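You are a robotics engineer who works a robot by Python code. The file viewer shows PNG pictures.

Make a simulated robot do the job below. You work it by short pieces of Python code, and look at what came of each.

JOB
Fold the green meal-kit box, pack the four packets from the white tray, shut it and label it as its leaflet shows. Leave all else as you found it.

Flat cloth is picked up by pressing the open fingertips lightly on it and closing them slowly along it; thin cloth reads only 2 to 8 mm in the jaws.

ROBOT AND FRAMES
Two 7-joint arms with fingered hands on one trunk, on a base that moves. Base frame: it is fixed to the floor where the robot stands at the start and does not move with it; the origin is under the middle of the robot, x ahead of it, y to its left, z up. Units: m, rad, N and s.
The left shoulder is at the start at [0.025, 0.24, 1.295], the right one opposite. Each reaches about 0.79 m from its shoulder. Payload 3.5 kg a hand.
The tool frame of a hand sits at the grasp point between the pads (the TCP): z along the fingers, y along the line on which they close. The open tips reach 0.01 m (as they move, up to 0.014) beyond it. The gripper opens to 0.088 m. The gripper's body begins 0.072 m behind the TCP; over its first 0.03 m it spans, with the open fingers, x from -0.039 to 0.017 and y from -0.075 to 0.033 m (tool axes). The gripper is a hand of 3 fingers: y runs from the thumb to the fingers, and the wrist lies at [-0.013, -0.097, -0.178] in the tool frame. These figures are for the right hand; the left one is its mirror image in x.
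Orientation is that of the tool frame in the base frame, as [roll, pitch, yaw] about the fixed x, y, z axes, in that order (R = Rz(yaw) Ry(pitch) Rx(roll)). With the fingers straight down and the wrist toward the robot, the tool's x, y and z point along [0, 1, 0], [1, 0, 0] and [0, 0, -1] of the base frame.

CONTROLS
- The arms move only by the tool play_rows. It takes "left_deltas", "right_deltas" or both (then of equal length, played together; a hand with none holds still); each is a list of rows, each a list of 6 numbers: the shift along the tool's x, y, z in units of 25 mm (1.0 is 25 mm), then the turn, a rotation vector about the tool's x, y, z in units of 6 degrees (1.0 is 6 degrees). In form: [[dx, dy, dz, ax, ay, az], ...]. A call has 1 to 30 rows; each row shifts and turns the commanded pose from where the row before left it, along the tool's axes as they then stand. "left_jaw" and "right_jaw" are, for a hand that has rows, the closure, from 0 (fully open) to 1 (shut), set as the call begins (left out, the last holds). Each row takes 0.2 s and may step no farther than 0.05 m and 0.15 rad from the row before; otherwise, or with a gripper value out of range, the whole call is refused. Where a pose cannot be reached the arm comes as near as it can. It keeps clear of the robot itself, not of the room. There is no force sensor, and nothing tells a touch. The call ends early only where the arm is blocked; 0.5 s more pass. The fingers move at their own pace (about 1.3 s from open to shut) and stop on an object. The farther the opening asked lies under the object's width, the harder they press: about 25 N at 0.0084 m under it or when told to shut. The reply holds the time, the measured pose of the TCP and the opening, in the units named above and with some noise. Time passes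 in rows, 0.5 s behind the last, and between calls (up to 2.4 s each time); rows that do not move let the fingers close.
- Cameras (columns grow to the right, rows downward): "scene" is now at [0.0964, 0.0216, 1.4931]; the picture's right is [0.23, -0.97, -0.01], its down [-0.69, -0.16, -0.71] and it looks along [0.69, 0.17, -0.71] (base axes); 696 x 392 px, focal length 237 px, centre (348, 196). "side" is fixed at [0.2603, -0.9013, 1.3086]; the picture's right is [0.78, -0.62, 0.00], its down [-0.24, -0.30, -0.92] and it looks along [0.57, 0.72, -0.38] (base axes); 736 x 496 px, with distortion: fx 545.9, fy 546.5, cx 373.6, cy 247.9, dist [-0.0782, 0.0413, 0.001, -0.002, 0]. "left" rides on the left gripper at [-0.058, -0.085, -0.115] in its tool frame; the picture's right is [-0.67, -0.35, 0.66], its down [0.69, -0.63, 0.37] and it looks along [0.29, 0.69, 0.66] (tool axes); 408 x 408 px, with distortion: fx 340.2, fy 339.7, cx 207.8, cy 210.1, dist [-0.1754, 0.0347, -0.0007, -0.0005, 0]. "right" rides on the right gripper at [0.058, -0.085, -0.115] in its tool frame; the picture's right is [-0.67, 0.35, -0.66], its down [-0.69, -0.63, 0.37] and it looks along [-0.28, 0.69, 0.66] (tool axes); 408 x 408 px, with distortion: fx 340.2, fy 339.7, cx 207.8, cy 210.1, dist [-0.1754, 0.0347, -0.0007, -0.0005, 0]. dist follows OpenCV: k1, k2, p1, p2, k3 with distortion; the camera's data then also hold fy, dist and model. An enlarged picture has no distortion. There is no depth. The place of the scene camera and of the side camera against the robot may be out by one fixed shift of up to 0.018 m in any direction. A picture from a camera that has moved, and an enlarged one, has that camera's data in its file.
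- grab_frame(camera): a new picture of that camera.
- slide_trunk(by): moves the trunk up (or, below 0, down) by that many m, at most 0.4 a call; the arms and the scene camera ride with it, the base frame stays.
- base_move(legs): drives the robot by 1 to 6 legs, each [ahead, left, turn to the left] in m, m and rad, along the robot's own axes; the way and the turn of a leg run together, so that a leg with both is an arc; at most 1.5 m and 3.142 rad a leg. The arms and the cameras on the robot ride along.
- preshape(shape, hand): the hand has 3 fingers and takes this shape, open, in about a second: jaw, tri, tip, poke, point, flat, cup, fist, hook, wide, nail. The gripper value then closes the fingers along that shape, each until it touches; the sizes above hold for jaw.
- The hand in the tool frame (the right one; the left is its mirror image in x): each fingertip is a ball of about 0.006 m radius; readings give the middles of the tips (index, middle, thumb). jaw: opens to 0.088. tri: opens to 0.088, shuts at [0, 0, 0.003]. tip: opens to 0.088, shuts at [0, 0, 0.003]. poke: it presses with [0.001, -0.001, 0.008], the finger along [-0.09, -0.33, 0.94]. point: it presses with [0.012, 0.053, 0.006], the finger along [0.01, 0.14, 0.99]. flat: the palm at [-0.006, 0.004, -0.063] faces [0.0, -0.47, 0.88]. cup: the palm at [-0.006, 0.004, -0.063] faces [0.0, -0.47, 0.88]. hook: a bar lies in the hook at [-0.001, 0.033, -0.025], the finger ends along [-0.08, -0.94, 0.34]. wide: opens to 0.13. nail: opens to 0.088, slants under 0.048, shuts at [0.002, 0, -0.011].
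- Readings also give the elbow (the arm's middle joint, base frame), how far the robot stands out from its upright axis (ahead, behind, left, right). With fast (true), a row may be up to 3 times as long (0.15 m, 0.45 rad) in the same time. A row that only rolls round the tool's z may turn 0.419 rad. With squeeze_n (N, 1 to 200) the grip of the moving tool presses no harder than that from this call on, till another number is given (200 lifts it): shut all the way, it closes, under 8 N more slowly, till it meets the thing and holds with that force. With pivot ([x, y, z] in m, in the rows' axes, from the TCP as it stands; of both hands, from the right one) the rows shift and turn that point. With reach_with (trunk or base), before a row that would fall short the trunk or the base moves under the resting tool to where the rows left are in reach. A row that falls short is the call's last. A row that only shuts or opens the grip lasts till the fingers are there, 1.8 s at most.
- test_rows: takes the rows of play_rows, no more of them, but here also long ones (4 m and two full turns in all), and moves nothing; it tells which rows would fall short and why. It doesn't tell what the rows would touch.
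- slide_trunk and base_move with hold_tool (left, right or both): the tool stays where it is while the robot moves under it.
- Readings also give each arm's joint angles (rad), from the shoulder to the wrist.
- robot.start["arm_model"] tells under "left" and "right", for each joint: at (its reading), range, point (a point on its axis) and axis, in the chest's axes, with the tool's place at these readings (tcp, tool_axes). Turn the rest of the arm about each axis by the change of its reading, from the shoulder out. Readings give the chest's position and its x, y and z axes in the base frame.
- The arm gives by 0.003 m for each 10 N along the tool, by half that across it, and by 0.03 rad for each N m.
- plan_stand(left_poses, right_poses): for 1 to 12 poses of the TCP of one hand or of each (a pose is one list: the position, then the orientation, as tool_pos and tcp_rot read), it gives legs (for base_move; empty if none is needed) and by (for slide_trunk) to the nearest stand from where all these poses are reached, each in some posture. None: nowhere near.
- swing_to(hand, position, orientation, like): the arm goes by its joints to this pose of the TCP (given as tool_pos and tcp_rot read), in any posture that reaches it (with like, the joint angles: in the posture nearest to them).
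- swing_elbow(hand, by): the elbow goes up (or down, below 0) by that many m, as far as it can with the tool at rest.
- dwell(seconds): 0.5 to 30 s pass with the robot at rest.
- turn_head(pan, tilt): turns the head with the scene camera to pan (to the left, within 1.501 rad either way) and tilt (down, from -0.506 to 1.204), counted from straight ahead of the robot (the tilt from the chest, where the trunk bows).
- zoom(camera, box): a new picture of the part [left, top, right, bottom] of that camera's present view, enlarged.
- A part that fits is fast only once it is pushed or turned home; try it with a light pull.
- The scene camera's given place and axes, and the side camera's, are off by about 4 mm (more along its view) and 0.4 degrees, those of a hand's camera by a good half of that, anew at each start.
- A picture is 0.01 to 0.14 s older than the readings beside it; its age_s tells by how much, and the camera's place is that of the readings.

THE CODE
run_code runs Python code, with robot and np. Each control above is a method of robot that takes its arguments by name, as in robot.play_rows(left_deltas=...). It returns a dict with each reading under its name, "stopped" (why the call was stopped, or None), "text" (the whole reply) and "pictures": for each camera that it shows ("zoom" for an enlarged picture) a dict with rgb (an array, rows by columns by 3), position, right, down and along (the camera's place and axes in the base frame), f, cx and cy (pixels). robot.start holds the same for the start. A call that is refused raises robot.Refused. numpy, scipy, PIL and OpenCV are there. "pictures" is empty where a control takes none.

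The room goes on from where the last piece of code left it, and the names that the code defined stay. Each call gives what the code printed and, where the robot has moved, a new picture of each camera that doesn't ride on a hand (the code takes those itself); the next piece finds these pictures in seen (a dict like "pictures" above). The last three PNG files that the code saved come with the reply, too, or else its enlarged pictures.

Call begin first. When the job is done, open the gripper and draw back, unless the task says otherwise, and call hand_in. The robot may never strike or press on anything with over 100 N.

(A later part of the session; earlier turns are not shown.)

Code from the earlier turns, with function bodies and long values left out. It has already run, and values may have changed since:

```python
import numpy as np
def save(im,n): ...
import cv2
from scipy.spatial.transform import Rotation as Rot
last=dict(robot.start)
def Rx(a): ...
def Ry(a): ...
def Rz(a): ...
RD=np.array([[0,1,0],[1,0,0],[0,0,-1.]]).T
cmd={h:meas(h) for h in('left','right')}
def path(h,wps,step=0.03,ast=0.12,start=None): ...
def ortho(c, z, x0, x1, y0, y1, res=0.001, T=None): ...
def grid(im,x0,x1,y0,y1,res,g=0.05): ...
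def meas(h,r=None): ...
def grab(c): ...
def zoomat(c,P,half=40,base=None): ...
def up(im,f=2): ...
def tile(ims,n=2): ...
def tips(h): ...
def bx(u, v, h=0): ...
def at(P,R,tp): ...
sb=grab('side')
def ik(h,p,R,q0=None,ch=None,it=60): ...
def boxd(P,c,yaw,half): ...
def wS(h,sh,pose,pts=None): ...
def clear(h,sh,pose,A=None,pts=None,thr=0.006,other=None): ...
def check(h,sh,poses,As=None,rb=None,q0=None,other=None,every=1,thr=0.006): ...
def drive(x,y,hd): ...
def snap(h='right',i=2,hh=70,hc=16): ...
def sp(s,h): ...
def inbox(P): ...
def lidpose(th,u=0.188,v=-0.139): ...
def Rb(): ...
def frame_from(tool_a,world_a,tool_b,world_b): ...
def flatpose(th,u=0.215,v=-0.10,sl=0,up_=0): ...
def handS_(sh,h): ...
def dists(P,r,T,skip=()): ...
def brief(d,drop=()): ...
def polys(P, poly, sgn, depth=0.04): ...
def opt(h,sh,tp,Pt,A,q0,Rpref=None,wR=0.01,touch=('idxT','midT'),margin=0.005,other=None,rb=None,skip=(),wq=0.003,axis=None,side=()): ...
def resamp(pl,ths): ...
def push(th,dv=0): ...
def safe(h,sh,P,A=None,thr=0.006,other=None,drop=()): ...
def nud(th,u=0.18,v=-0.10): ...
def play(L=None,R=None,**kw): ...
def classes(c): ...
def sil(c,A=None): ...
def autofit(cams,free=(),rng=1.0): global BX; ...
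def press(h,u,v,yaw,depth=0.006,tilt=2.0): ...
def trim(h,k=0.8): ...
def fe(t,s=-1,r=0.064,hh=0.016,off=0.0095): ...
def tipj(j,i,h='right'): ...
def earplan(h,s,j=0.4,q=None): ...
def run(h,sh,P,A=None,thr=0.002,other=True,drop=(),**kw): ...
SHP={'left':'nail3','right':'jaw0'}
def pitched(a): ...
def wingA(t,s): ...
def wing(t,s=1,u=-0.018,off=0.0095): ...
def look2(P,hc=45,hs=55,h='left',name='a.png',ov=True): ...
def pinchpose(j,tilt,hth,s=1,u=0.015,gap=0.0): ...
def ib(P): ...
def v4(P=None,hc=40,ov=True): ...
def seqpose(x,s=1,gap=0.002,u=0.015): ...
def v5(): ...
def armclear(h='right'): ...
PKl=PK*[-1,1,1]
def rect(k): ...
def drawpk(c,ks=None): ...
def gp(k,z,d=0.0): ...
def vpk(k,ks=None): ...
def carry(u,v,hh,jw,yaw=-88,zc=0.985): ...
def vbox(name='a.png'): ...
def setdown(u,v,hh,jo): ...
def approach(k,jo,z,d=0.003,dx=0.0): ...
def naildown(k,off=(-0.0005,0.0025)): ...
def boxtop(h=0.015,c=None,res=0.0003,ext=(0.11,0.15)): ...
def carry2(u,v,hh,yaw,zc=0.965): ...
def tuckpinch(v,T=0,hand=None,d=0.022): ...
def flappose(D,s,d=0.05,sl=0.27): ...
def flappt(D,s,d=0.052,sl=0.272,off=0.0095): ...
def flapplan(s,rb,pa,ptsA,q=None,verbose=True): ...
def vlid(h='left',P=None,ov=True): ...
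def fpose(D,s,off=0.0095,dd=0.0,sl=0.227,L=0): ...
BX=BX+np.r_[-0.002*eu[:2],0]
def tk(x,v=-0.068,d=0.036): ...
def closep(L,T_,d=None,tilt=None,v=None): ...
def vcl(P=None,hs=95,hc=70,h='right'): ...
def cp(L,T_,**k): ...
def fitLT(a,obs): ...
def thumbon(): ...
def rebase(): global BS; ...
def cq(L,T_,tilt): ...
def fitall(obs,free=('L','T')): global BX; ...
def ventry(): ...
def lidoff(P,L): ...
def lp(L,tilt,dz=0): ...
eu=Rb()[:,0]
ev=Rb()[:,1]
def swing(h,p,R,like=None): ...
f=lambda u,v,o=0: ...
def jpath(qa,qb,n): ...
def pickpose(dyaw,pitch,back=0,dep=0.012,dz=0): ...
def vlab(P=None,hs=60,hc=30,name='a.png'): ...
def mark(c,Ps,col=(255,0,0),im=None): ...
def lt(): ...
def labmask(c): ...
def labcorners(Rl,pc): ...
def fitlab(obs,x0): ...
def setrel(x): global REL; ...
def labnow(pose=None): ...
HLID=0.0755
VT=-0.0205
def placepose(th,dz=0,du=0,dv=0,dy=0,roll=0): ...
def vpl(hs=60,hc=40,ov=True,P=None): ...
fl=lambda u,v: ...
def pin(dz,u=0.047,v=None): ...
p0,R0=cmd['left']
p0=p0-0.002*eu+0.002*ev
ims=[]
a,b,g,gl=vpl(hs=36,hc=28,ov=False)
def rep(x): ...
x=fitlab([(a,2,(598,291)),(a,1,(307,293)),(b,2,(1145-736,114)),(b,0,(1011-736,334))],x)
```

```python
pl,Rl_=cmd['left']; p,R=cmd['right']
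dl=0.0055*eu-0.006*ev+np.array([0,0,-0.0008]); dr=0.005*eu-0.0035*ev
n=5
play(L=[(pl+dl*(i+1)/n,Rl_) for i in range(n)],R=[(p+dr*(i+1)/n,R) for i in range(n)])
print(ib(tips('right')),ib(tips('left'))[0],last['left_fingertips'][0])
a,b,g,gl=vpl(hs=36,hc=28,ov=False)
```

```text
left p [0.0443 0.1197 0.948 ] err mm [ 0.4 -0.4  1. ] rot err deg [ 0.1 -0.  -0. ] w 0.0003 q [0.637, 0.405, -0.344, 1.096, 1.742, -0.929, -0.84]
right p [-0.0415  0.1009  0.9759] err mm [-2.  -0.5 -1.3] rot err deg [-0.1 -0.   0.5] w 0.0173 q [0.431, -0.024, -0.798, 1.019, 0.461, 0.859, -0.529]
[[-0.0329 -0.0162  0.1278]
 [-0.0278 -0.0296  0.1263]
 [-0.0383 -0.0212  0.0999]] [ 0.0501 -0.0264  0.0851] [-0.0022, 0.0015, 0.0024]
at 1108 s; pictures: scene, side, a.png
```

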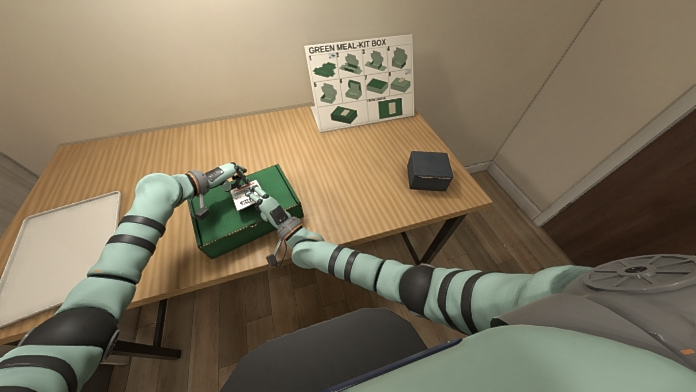

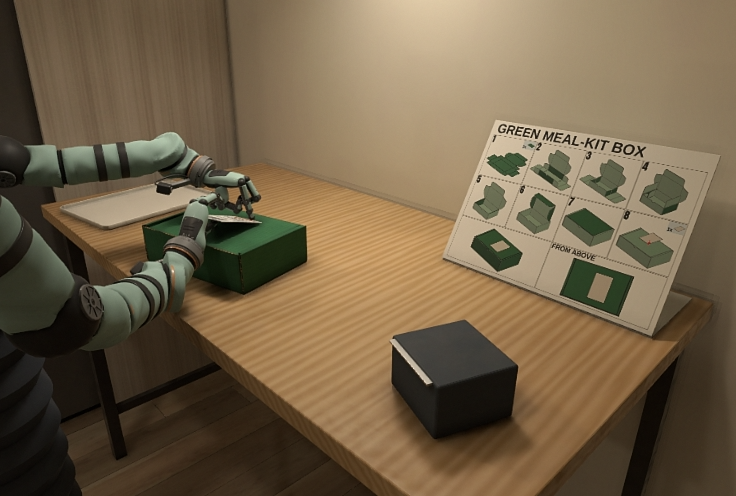

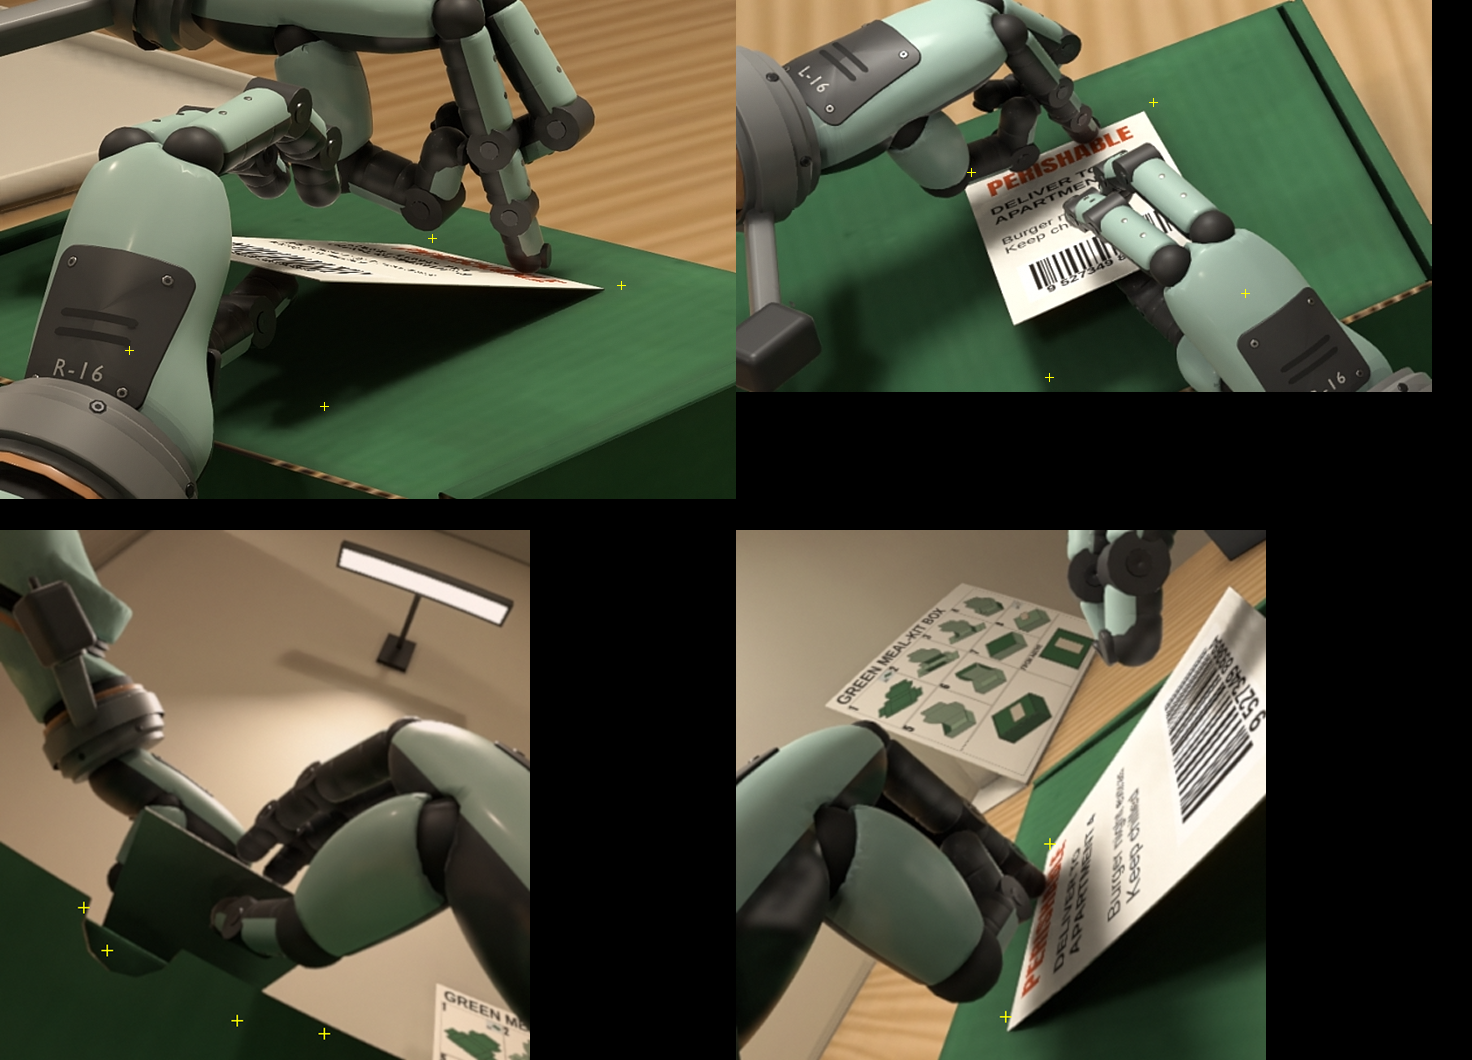

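```python
pl,Rl_=cmd['left']
play(L=path('left',[(pl+np.array([0,0,0.012]),Rl_)],0.004)+path('left',[(pl+np.array([0,0,0.03])+0.04*ev+0.01*eu,Rl_)],0.015,start=(pl+np.array([0,0,0.012]),Rl_)),quiet=True)
p,R=cmd['right']
play(R=path('right',[(p-0.003*eu+0.002*ev+np.array([0,0,-0.003]),R)],0.002),rj=0.92,squeeze_n=10,quiet=True)
play(R=[cmd['right']]*4,rj=1.0,squeeze_n=10); SHP['right']=1.0
print(ib(tips('right')))
a,b,g,gl=vpl(hs=36,hc=28,ov=False)
```

```text
right p [-0.044   0.1023  0.9725] err mm [-1.1 -0.4 -1.7] rot err deg [-0.2 -0.   0.5] w 0.0003 q [0.424, -0.026, -0.801, 1.016, 0.456, 0.866, -0.532]
[[-0.0364 -0.0148  0.1142]
 [-0.032  -0.027   0.1134]
 [-0.0382 -0.0199  0.1054]]
at 1112 s; pictures: scene, side, a.png
```

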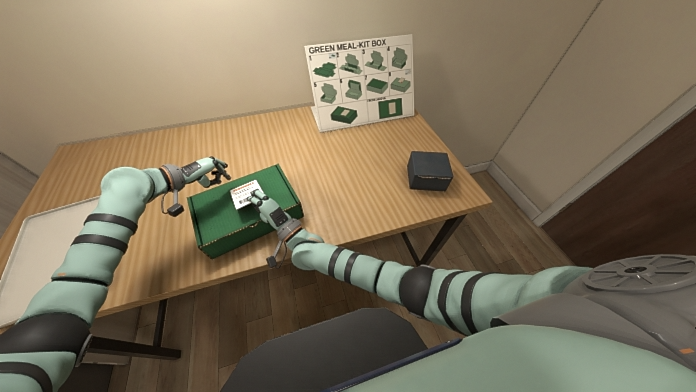

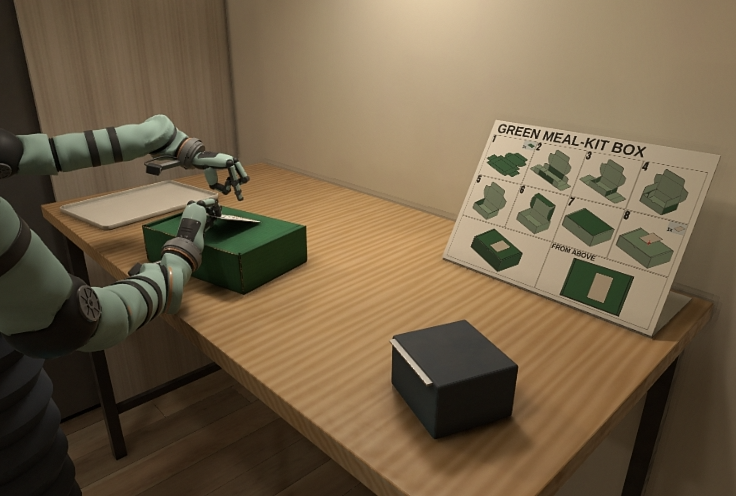

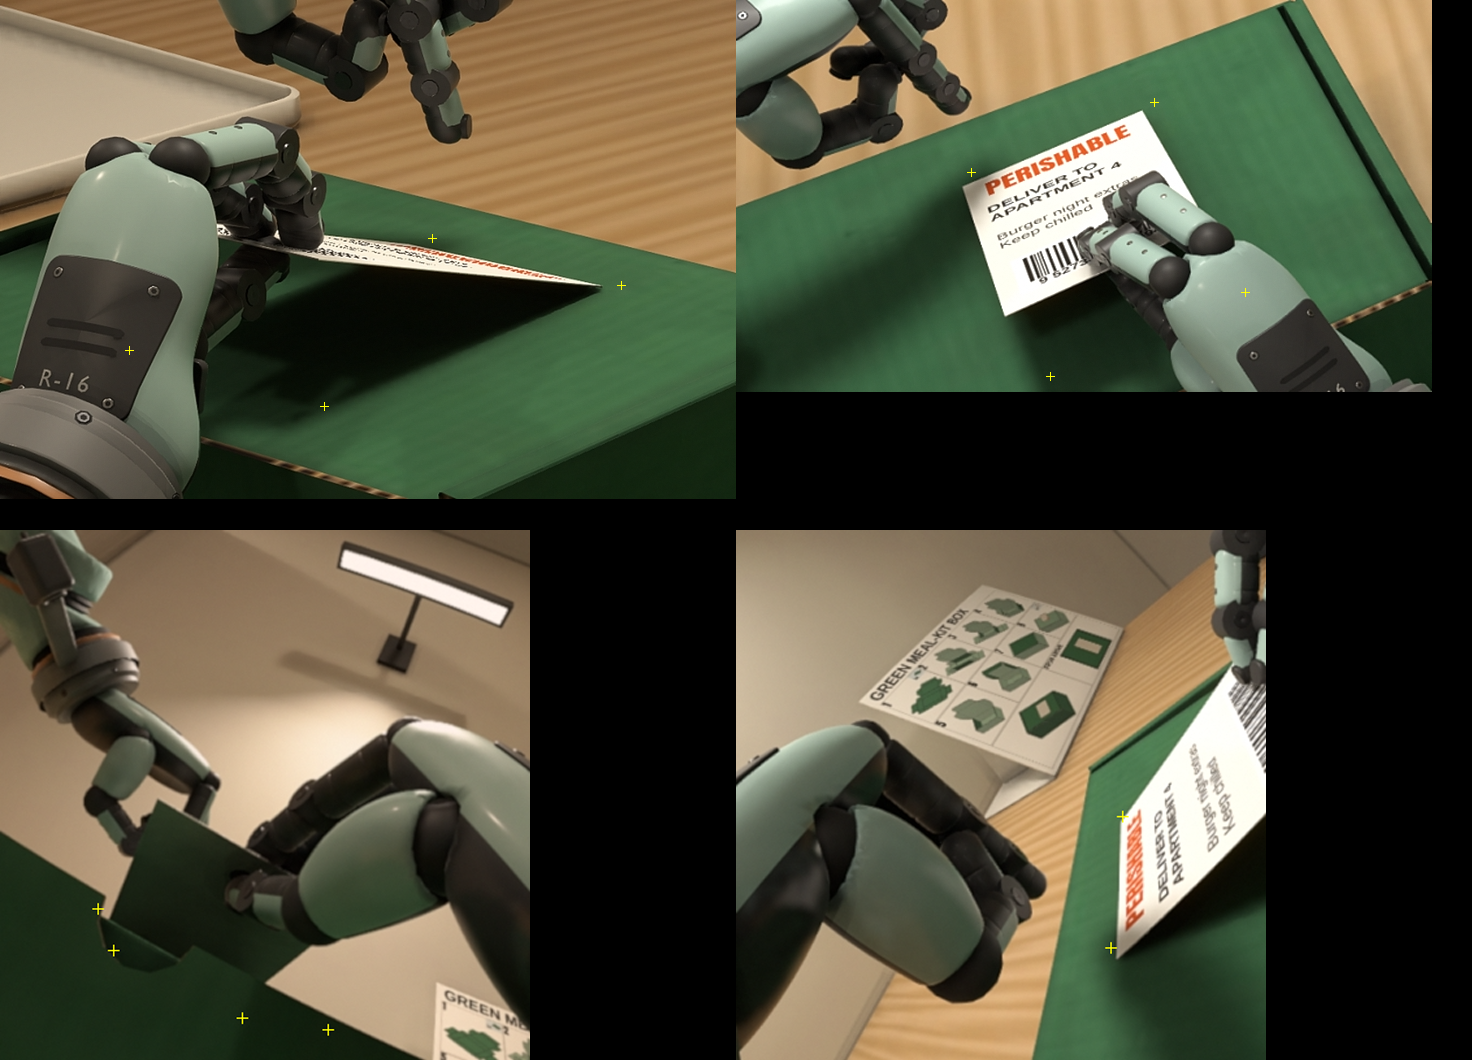

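```python
x=fitlab([(a,2,(602,286)),(b,2,(1143-736,111)),(b,3,(963-736,186)),(b,0,(1005-736,316))],x); rep(x)
setrel(x)
pc,Rl=labnow(); th=x[4]
ps=placepose(th,dz=0.0745-HLID,du=0.001,roll=x[5]); err=meas('right')[0]-cmd['right'][0]; Rerr=meas('right')[1]@cmd['right'][1].T
tp=ps[0]-err; tR=Rerr.T@ps[1]; p,R=cmd['right']; up4=np.array([0,0,0.005])
print((tp-p)@Rb(),np.degrees(Rot.from_matrix(tR@R.T).as_rotvec()))
play(R=path('right',[(p+up4,R),(tp+up4,tR)],0.002,0.01))
pc,Rl=labnow(); print(ib(labcorners(Rl,pc)))
a,b,g,gl=vpl(hs=36,hc=28)
```

```text
[-0.007   0.1143  0.956  14.839  20.4842 -0.4559] [ 0.   0.1  0.4 -0.3 -0.4  0.2 -0.   0. ]
[[-0.0542  0.0194  0.1141]
 [-0.0517 -0.0564  0.1146]
 [ 0.0545 -0.0532  0.075 ]
 [ 0.0519  0.0226  0.0744]] far mid [ 0.0532 -0.0153  0.0747] near mid [-0.0529 -0.0185  0.1143] yaw 1.7
[ 0.0044 -0.0024 -0.0002] [-0.0014  0.0053 -1.7401]
right p [-0.0401  0.1003  0.9791] err mm [-2.1 -1.1  0.1] rot err deg [-0.3  0.1  0.5] w 0.0003 q [0.429, -0.024, -0.803, 1.035, 0.517, 0.855, -0.59]
[[-0.0497  0.017   0.1206]
 [-0.0495 -0.0588  0.1214]
 [ 0.0565 -0.0589  0.0813]
 [ 0.0563  0.0169  0.0806]]
at 1113 s; pictures: scene, side, a.png
```

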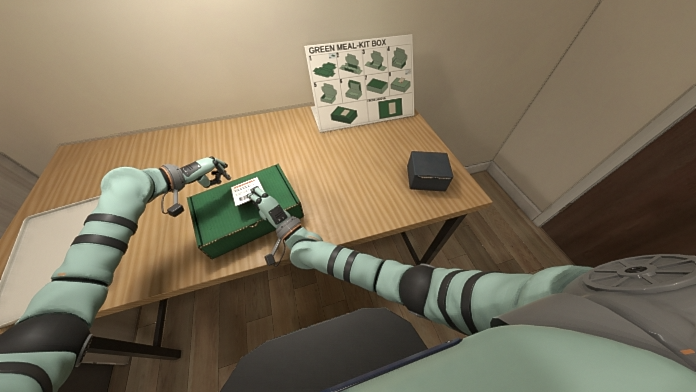

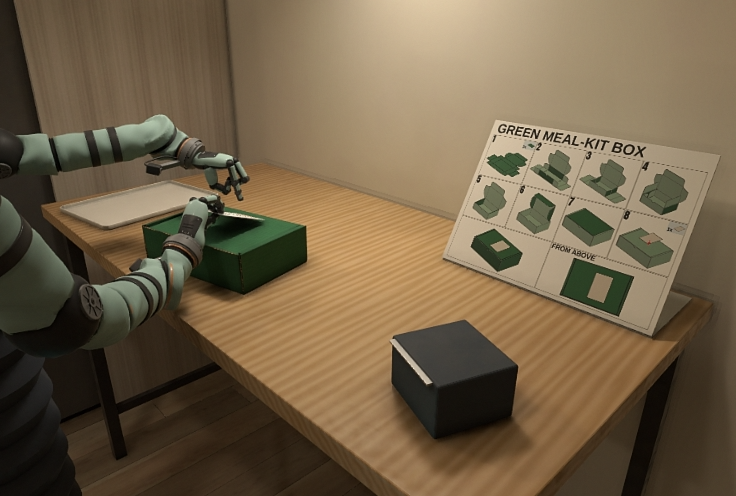

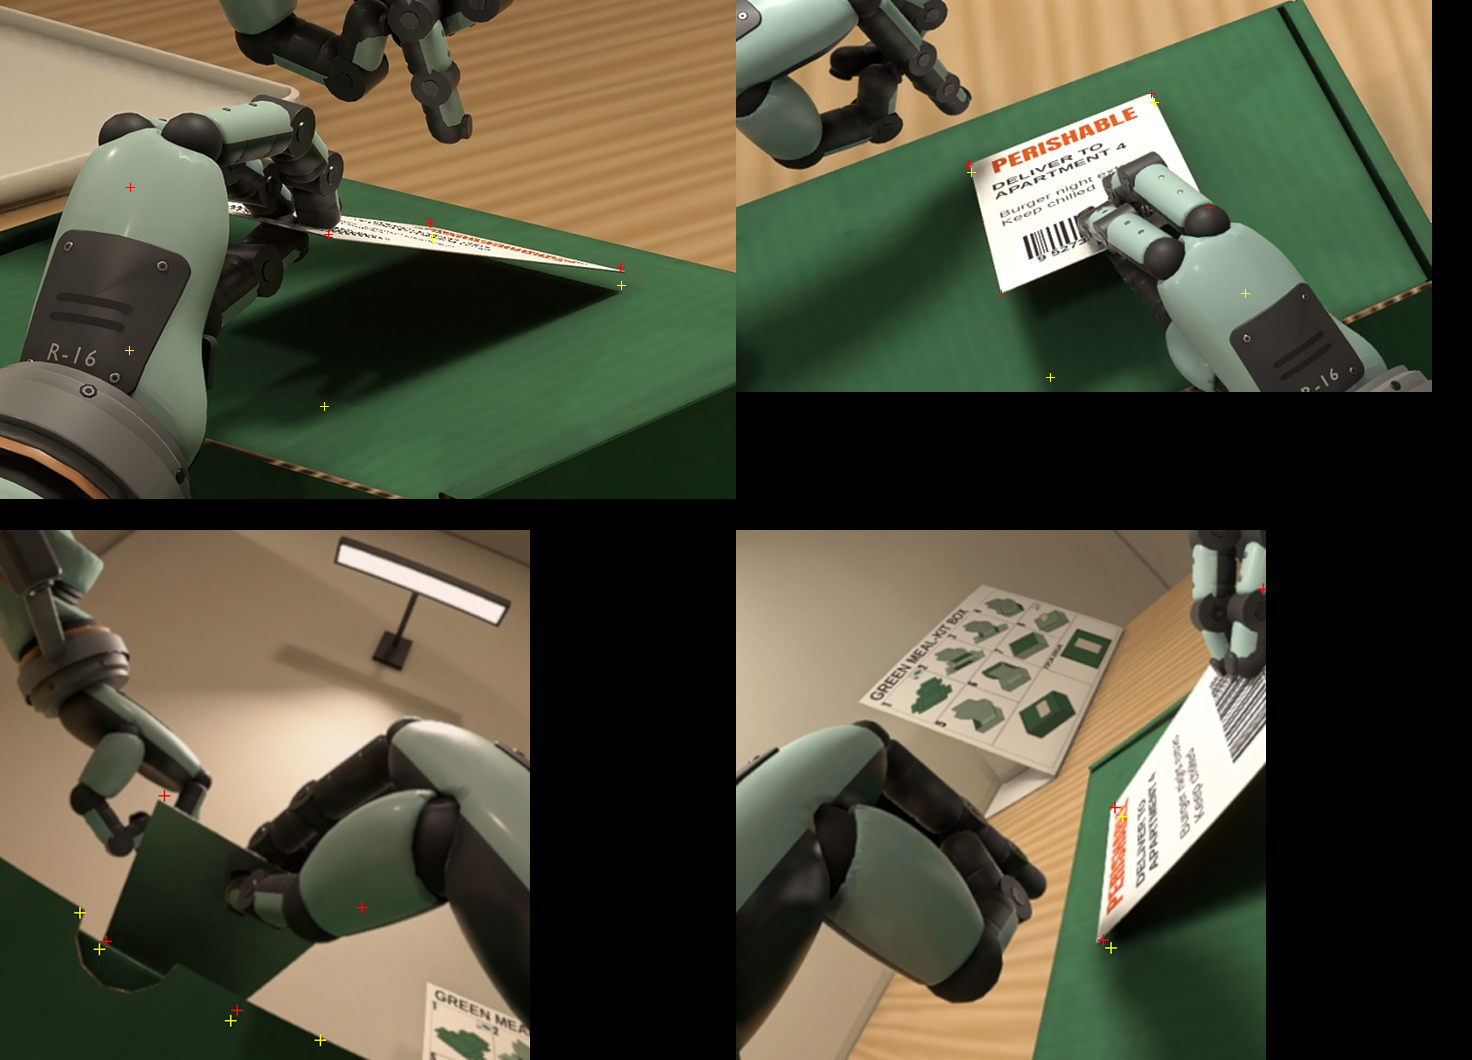

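```python
p,R=cmd['right']
play(R=path('right',[(p+0.001*eu+np.array([0,0,-0.008]),R)],0.0015),quiet=True)
pc,Rl=labnow(); print(ib(labcorners(Rl,pc)))
a0=zoomat('side',bx(0,-0.02,0.095),36,sb); b0=zoomat('scene',bx(0,-0.02,0.095),28)
play(R=[cmd['right']]*4,rj=0.88,squeeze_n=10); SHP['right']=0.88
print(ib(tips('right')))
a,b,g,gl=vpl(hs=36,hc=28,ov=False)
T=labcorners(Rb(),bx(0,VT,0.0745))
save(tile([mark(c,T,(255,255,0)) for c in (a0,b0,a,b)]),'a.png')
```

```text
[[-0.0483  0.0176  0.1115]
 [-0.0482 -0.0582  0.1123]
 [ 0.0579 -0.0584  0.0723]
 [ 0.0578  0.0174  0.0715]]
right p [-0.0389  0.1012  0.97  ] err mm [-1.9 -0.4 -1. ] rot err deg [-0.4  0.1  0.4] w 0.0117 q [0.447, -0.038, -0.812, 0.977, 0.497, 0.897, -0.578]
[[-0.0305 -0.0175  0.1194]
 [-0.025  -0.0313  0.117 ]
 [-0.0356 -0.0218  0.0967]]
at 1117 s; pictures: scene, side, a.png
```

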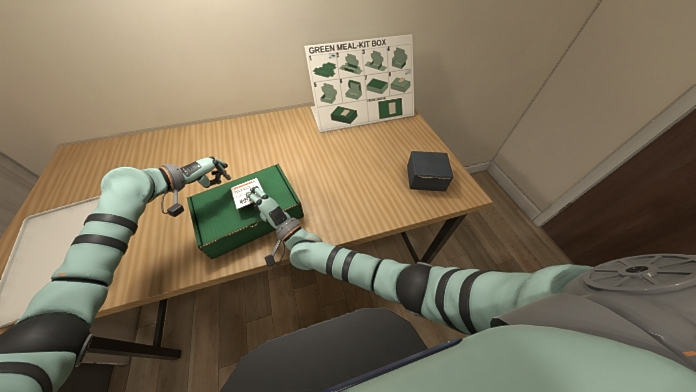

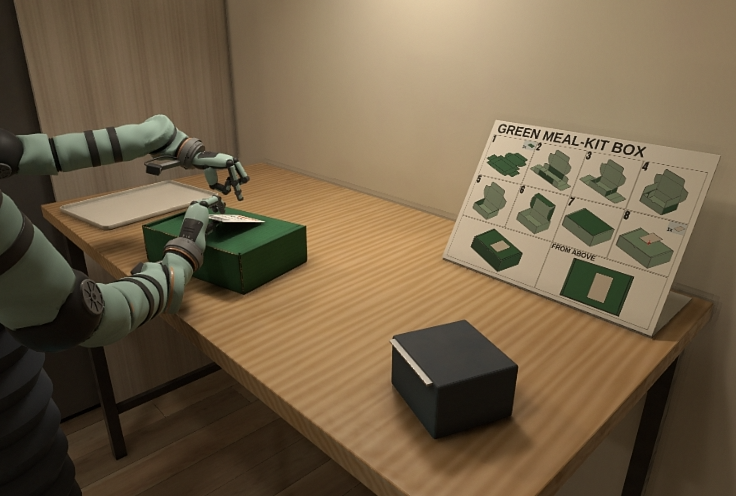

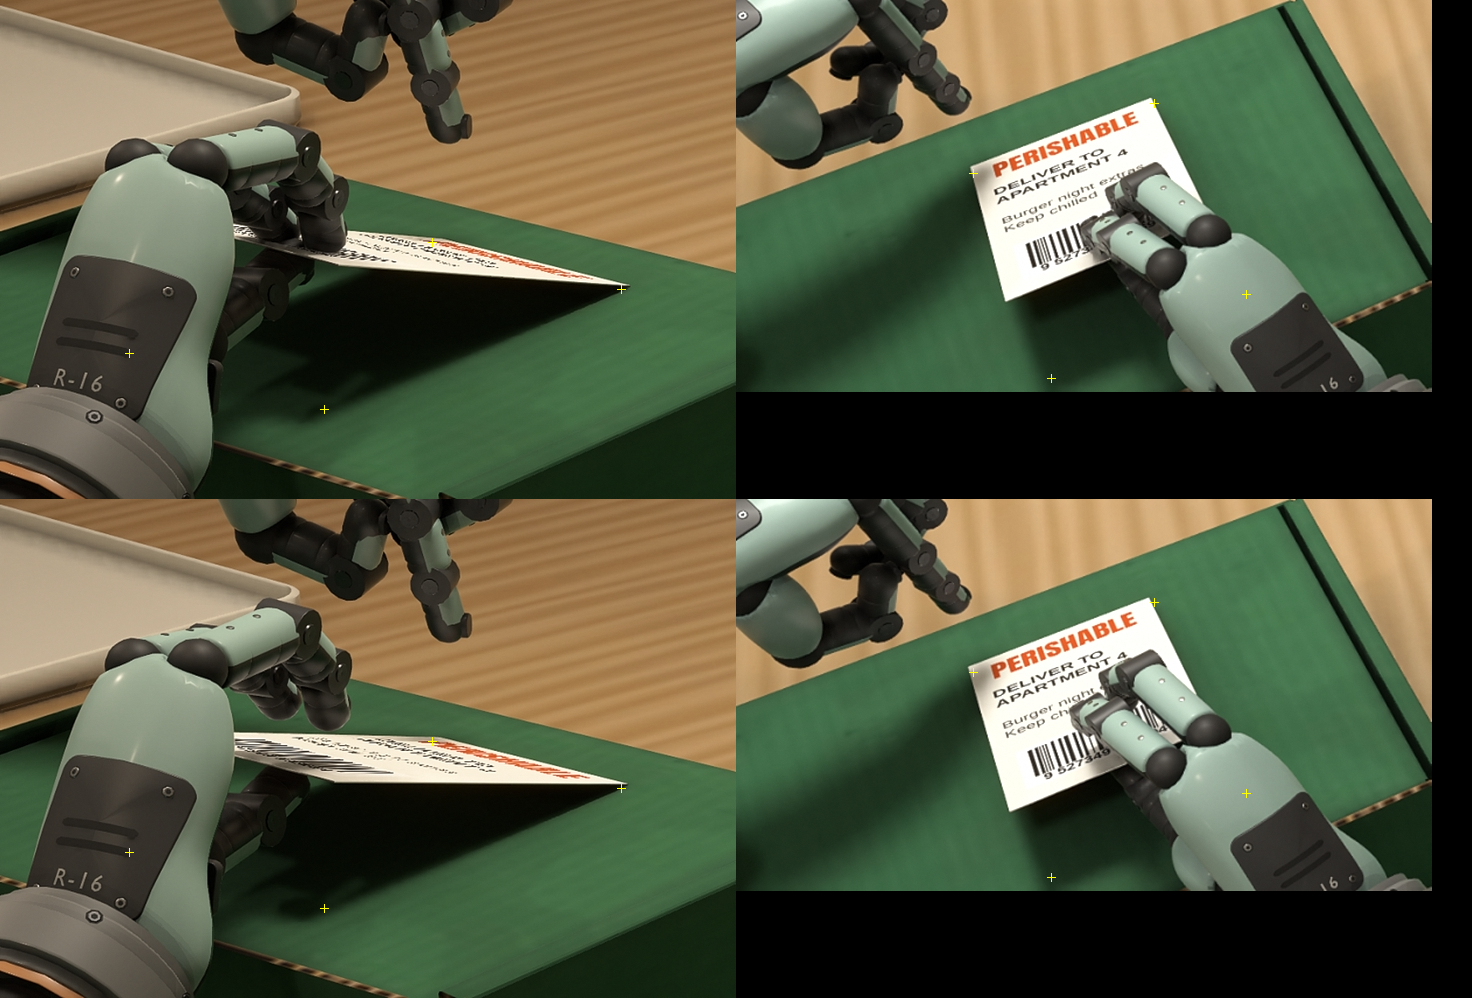

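```python
p,R=cmd['right']
P=path('right',[(p-0.009*eu+np.array([0,0,-0.002]),R)],0.002)
q,e,pts=ik('right',*P[-1]); print(brief(clear('right',0.88,P[-1],None,pts,0.025)))
play(R=P); print(ib(tips('right')))
a=zoomat('side',bx(0,-0.02,0.095),36,sb); b=zoomat('scene',bx(0,-0.02,0.095),28); w=zoomat('side',bx(-0.2,-0.1,0.04),70,sb)
save(tile([mark(c,T,(255,255,0)) for c in (a,b,w)]),'a.png')
```

```text
thb1-F:10 thb2-F:12 thb1-L:12 thb2-L:14 thbT-L:15 thb1-T:12 thb2-T:14 thbT-T:25 wrist-table:10 fore-table:18
right p [-0.0476  0.0983  0.9689] err mm [-1.8 -1.2 -0.1] rot err deg [-0.4  0.1  0.5] w 0.0117 q [0.424, -0.017, -0.84, 1.016, 0.524, 0.902, -0.606]
[[-0.0395 -0.0183  0.1183]
 [-0.034  -0.0321  0.1159]
 [-0.0446 -0.0227  0.0956]]
at 1118 s; pictures: scene, side, a.png
```

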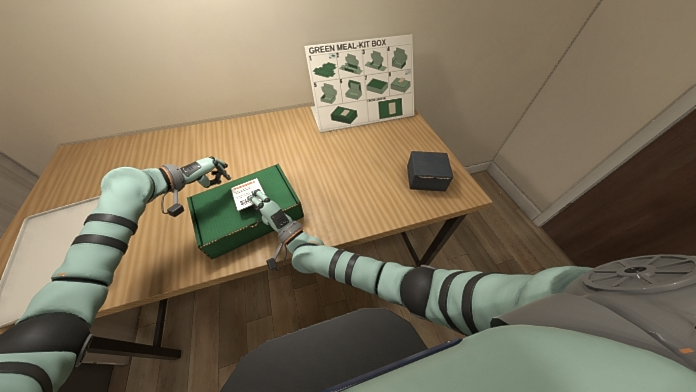

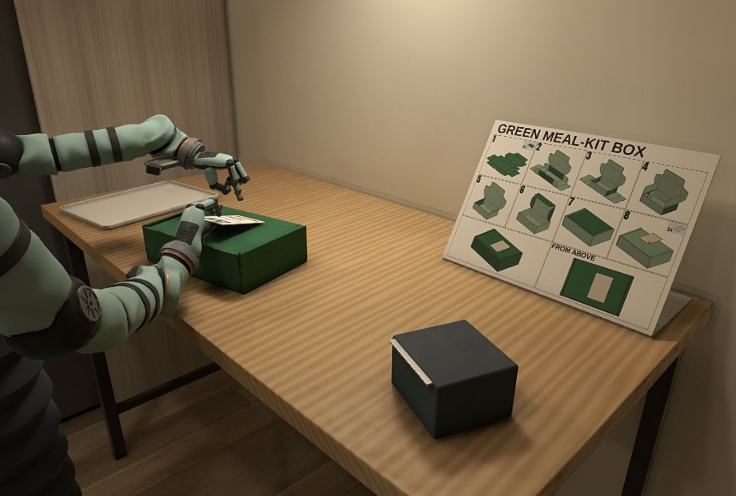

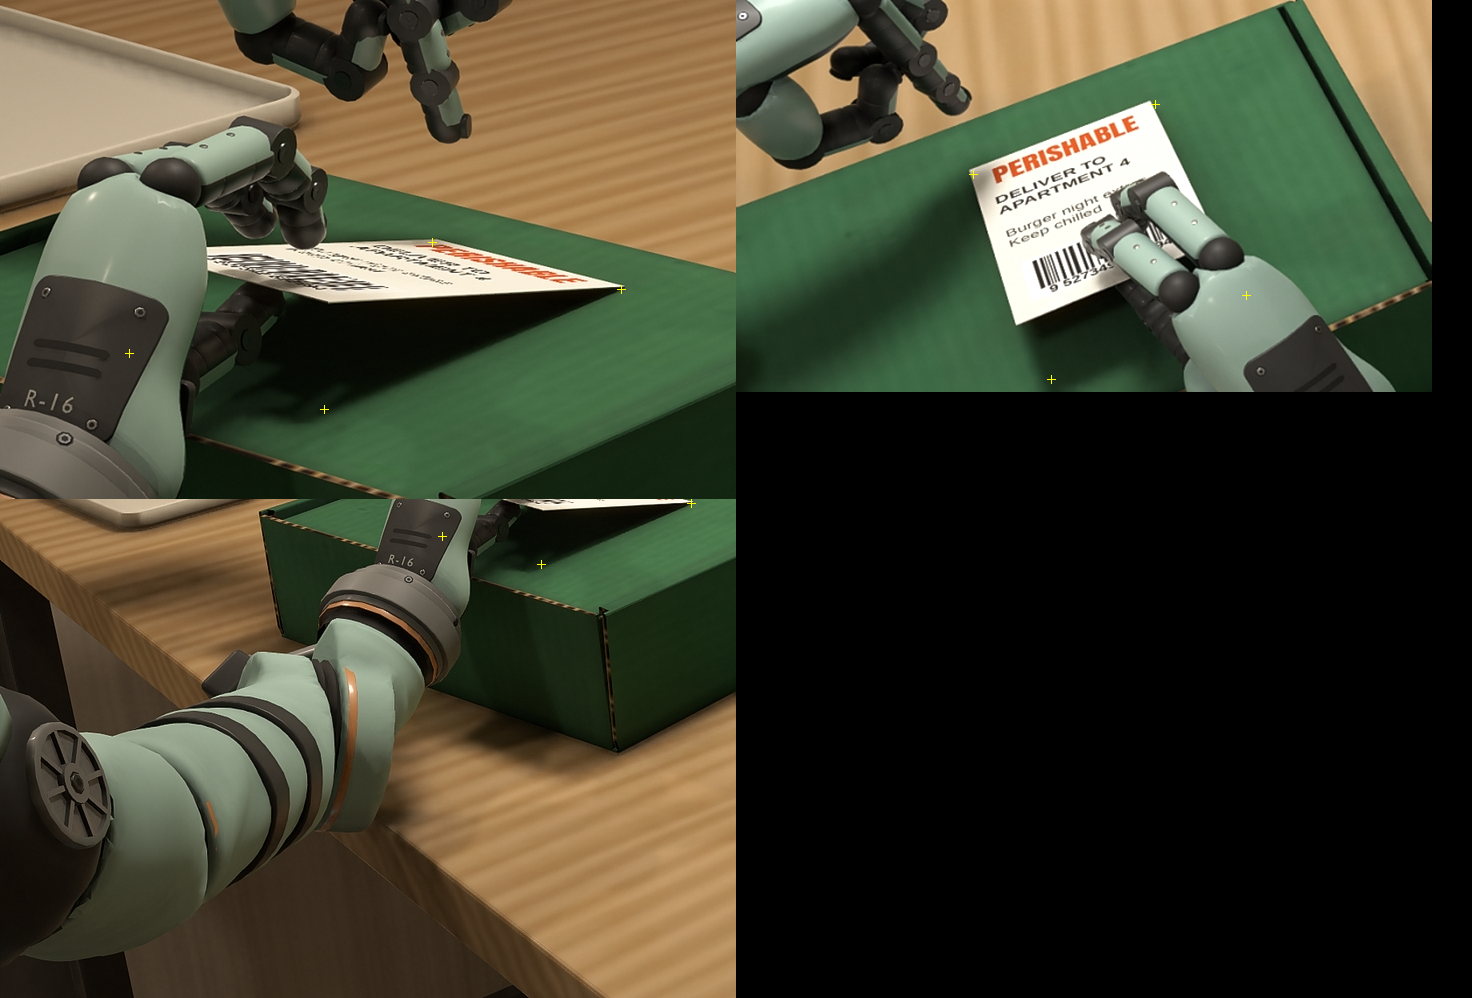

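```python
p,R=cmd['right']; wr=np.array([-0.013,-0.097,-0.178]); W0=p+R@wr
R2=R@Rx(2.5); 
if (R2[:,2][2]>R[:,2][2]): R2=R@Rx(-2.5)
p2=W0-R2@wr-0.008*eu+np.array([0,0,0.001])
P=path('right',[(p2,R2),(p2-0.022*eu,R2)],0.002,0.01)
for ps in P[::3]:
    q,e,pts=ik('right',*ps); print(ib(ps[0]+ps[1]@tipj(0.88,2)),brief(clear('right',0.88,ps,None,pts,0.012)))
play(R=P); print(ib(tips('right')))
a=zoomat('side',bx(0,-0.02,0.095),36,sb); b=zoomat('scene',bx(0,-0.02,0.085),28); gl=grab('left')
save(tile([mark(c,T,(255,255,0)) for c in (a,b,gl)]),'a.png')
```

```text
[[-0.0429 -0.0209  0.0936]] thb1-F:9 thb2-F:11 thb1-L:11 thb1-T:11 wrist-table:11
[[-0.047  -0.02    0.0891]] thb1-F:6 thb2-F:8 thb1-L:10 thb2-L:9 thbT-L:9 thb1-T:10 thb2-T:9
[[-0.0523 -0.0198  0.0876]] thb1-F:7 thb2-F:6 thb2-L:8 thbT-L:8 thb2-T:8
[[-0.0583 -0.0198  0.0876]] thb1-F:10 thb2-F:7 thb2-L:8 thbT-L:8 thb2-T:8 thbT-T:9
[[-0.0643 -0.0198  0.0876]] thb2-F:6 thbT-F:9 thb2-L:8 thbT-L:8 thb2-T:8 thbT-T:8
[[-0.0703 -0.0198  0.0876]] thb2-F:7 thbT-F:7 thb2-L:9 thbT-L:8 thb2-T:9 thbT-T:8
right p [-0.0761  0.0937  0.9604] err mm [-2.4 -0.9 -1.1] rot err deg [-0.2  0.   0.1] w 0.0117 q [0.312, 0.012, -0.836, 1.161, 0.543, 0.815, -0.649]
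[[-0.0679 -0.0162  0.1096]
 [-0.0625 -0.03    0.1072]
 [-0.0739 -0.0208  0.0872]]
at 1121 s; pictures: scene, side, a.png
```

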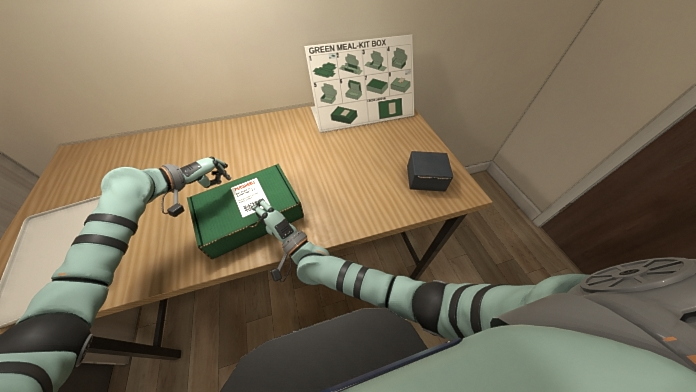

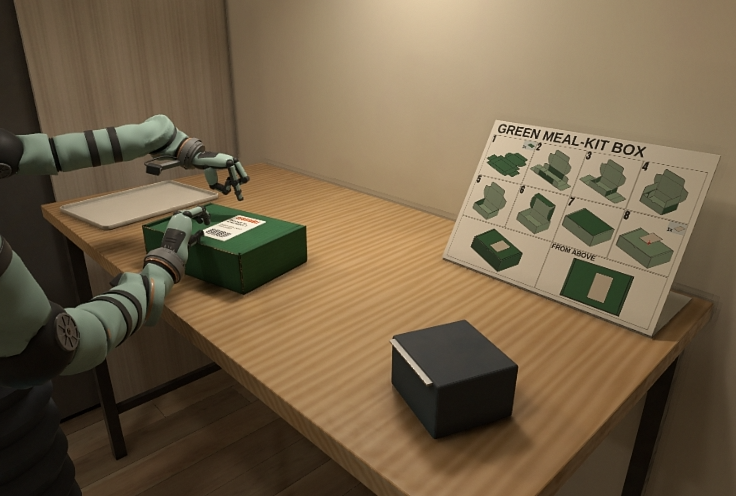

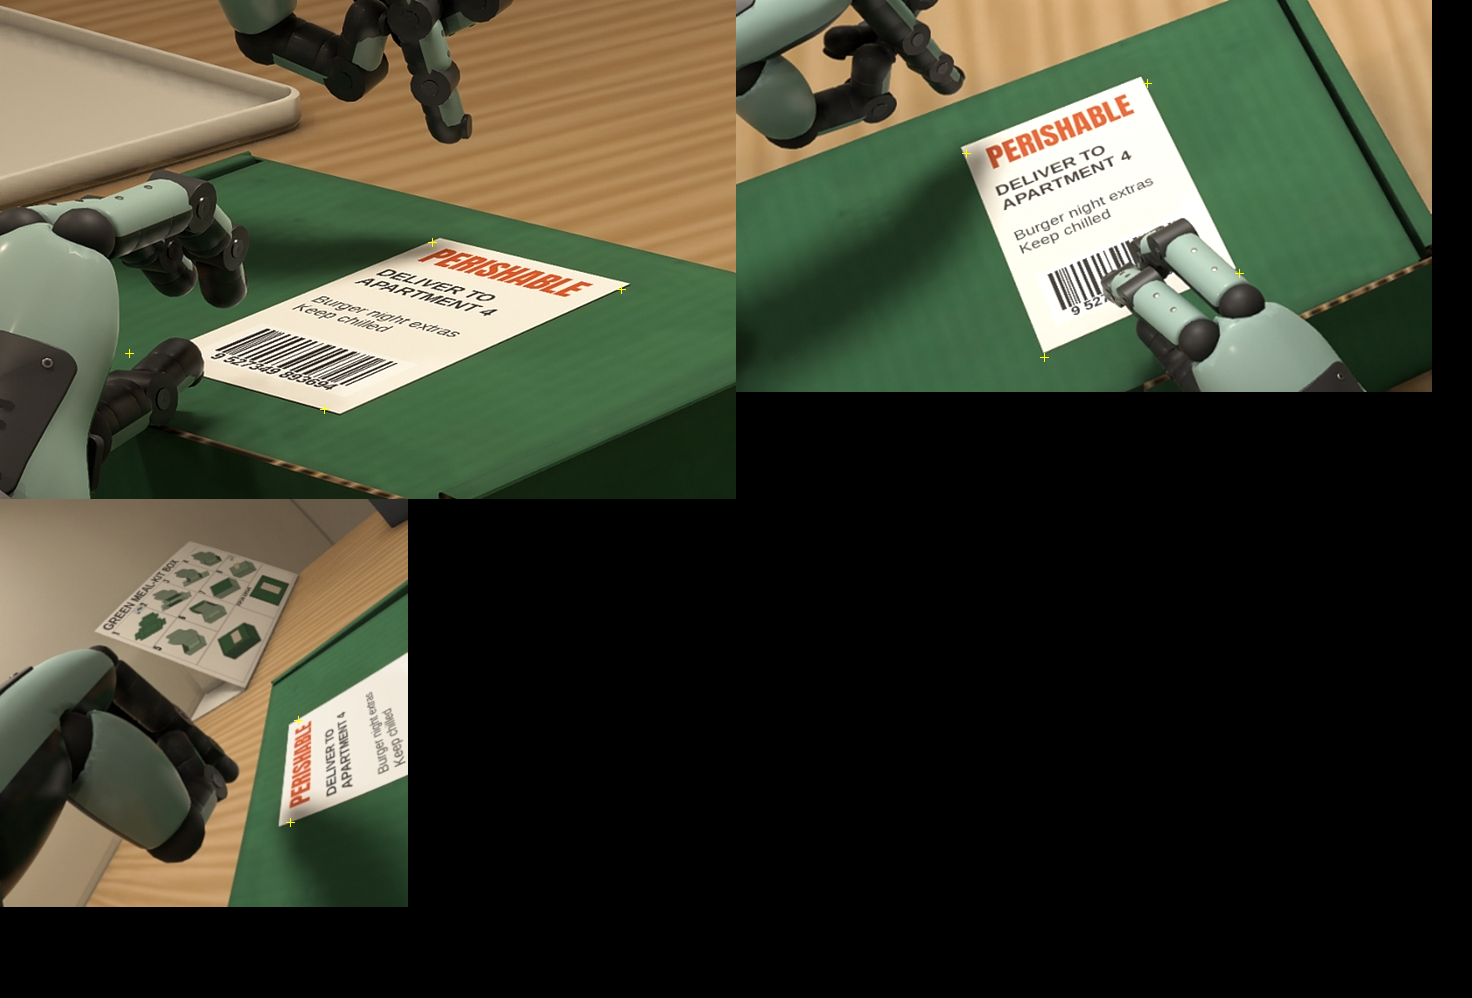

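```python
p,R=cmd['right']
P=path('right',[(p-0.02*eu+np.array([0,0,0.04]),R),(np.array([-0.13,-0.16,1.05]),Rz(10)@Ry(-80)@RD)],0.02,0.08)
run('right',0.88,P,thr=0.005)
zc=zoomat('scene',bx(0,0,0.05),50)
Bb=(-0.11,0.11,-0.16,0.16); res=0.00025
im=ortho(zc,0.0735,*Bb,res,T=(bx(0,0,0),Rb())); save(grid(im,*Bb,res),'a.png')
def labmeas(im):
    m=(im[...,0].astype(int)>200)&(im[...,2].astype(int)>180); m[:100]=0; m[-100:]=0; m[:,:200]=0; m[:,-200:]=0
    cs,_=cv2.findContours(m.astype(np.uint8),cv2.RETR_EXTERNAL,cv2.CHAIN_APPROX_NONE); c=max(cs,key=cv2.contourArea); (cx,cy),(w,h),an=cv2.minAreaRect(c)
    print('centre u,v',round(0.11-cy*res,4),round(0.16-cx*res,4),'size',round(w*res,4),round(h*res,4),an)
labmeas(im)
```

```text
right p [-0.1292 -0.1629  1.0501] err mm [ 0.8 -2.9  0.1] rot err deg [-0.   0.2  0.5] w 0.0118 q [-0.183, 0.391, -0.473, 1.951, 0.656, 0.639, -0.813]
centre u,v 0.0048 -0.0199 size 0.1159 0.0756 89.40933990478516
at 1126 s; pictures: scene, side, a.png
```

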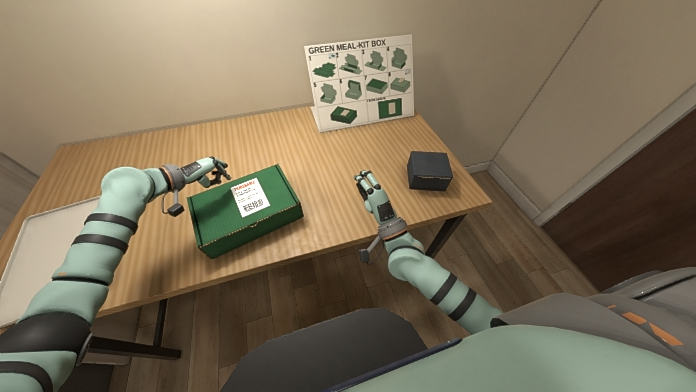

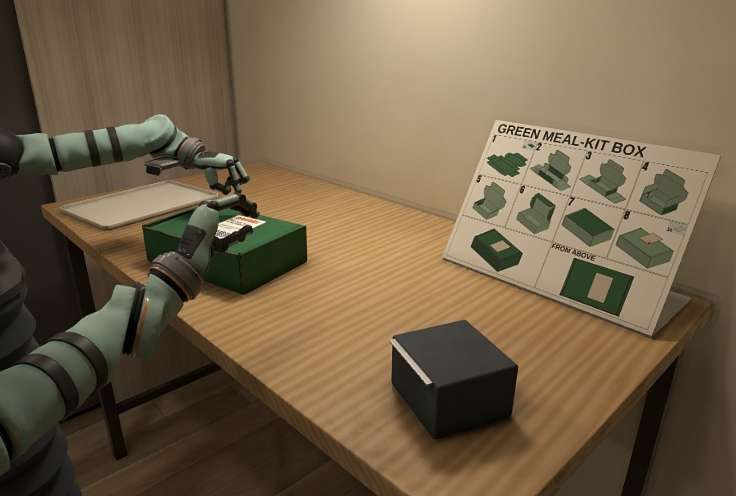

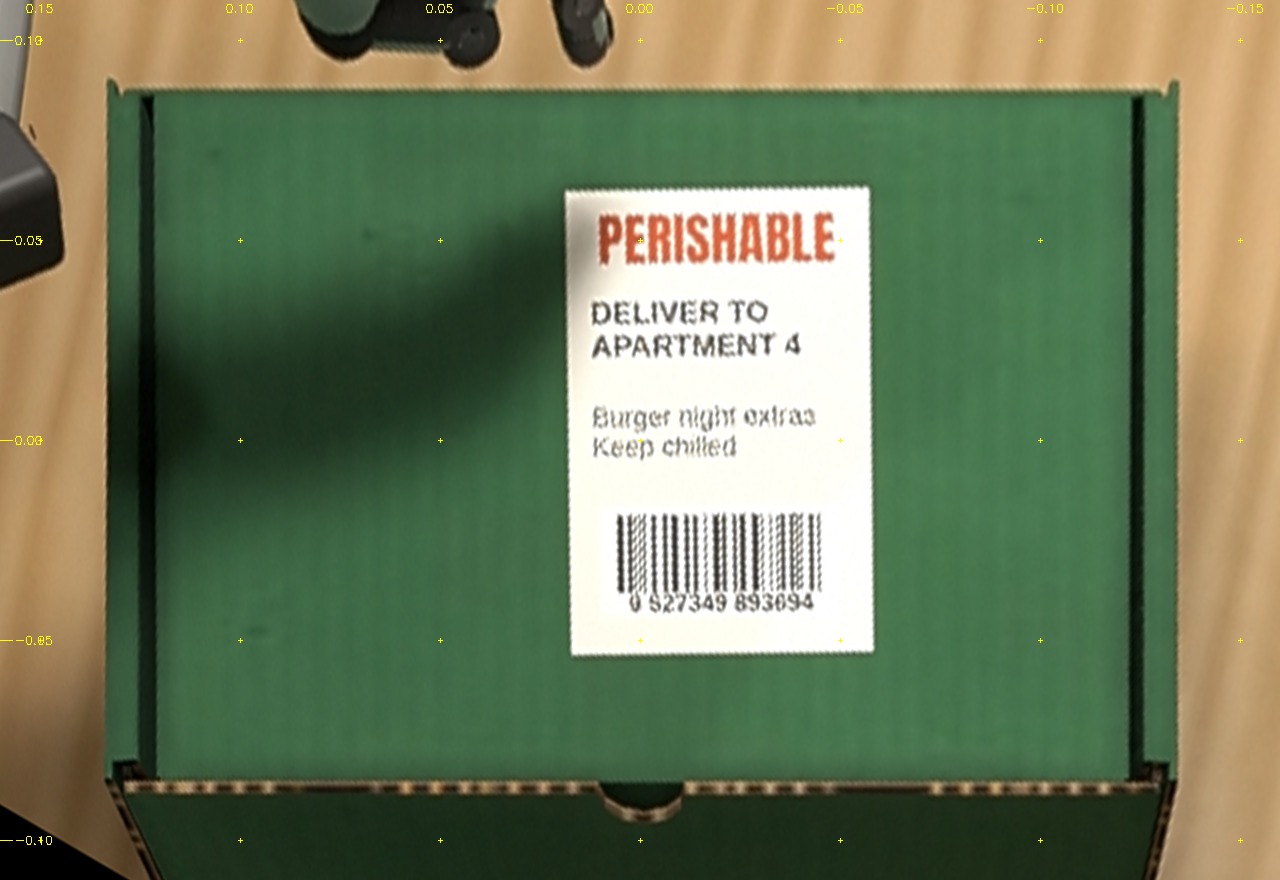

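```python
RPR=Rz(-45)@Ry(-17)@RD
def hl(u): return 0.0745-(0.057-u)*0.024
def prs(u,v,dz): return at(bx(u,v,hl(u)+0.0066+dz),RPR,PKl)
PL=path('left',[prs(0.004,-0.02,0.03),prs(0.004,-0.02,0.004)],0.012,0.08)
check('left','poke',PL,every=3,thr=0.015,other=('right',0.88,cmd['right']))
play(L=PL)
for d in (0.001,-0.001,-0.003,-0.005,-0.007):
    play(L=path('left',[prs(0.004,-0.02,d)],0.002),quiet=True)
    print(d,np.round((meas('left')[0]-cmd['left'][0])*1000,1),ib(tips('left'))[0],last['left_fingertips'][0])
a=zoomat('side',bx(0,-0.02,0.075),50,sb); b=zoomat('scene',bx(0,-0.02,0.085),34); gl=grab('left')
save(tile([a['rgb'],b['rgb'],gl['rgb']]),'a.png')
```

```text
0 [ 0.6  0.5 -0.3  1.2  1.7 -1.  -0.7]  {}
3 [ 0.6  0.5 -0.4  1.4  1.4 -1.  -0.3]  {}
6 [ 0.5  0.5 -0.4  1.5  1.2 -1.  -0.1]  {}
left p [-0.0018  0.1126  0.9492] err mm [ 0.5 -0.9  1. ] rot err deg [-0.2 -0.  -0.2] w 0.0003 q [0.555, 0.529, -0.527, 1.492, 1.21, -0.901, -0.073]
0.001 [ 0.3 -0.9  0.7] [ 0.0038 -0.0226  0.0826] [-0.0022, 0.0015, 0.0024]
-0.001 [ 0.6 -1.2  0.8] [ 0.004  -0.023   0.0807] [-0.0022, 0.0015, 0.0024]
-0.003 [ 0.9 -0.3  3.8] [ 0.0045 -0.0222  0.0817] [-0.0022, 0.0015, 0.0024]
-0.005 [ 0.7 -0.2  5.7] [ 0.0043 -0.0221  0.0816] [-0.0022, 0.0015, 0.0024]
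-0.007 [0.4 0.  7.5] [ 0.0041 -0.0218  0.0814] [-0.0022, 0.0015, 0.0024]
at 1131 s; pictures: scene, side, a.png
```

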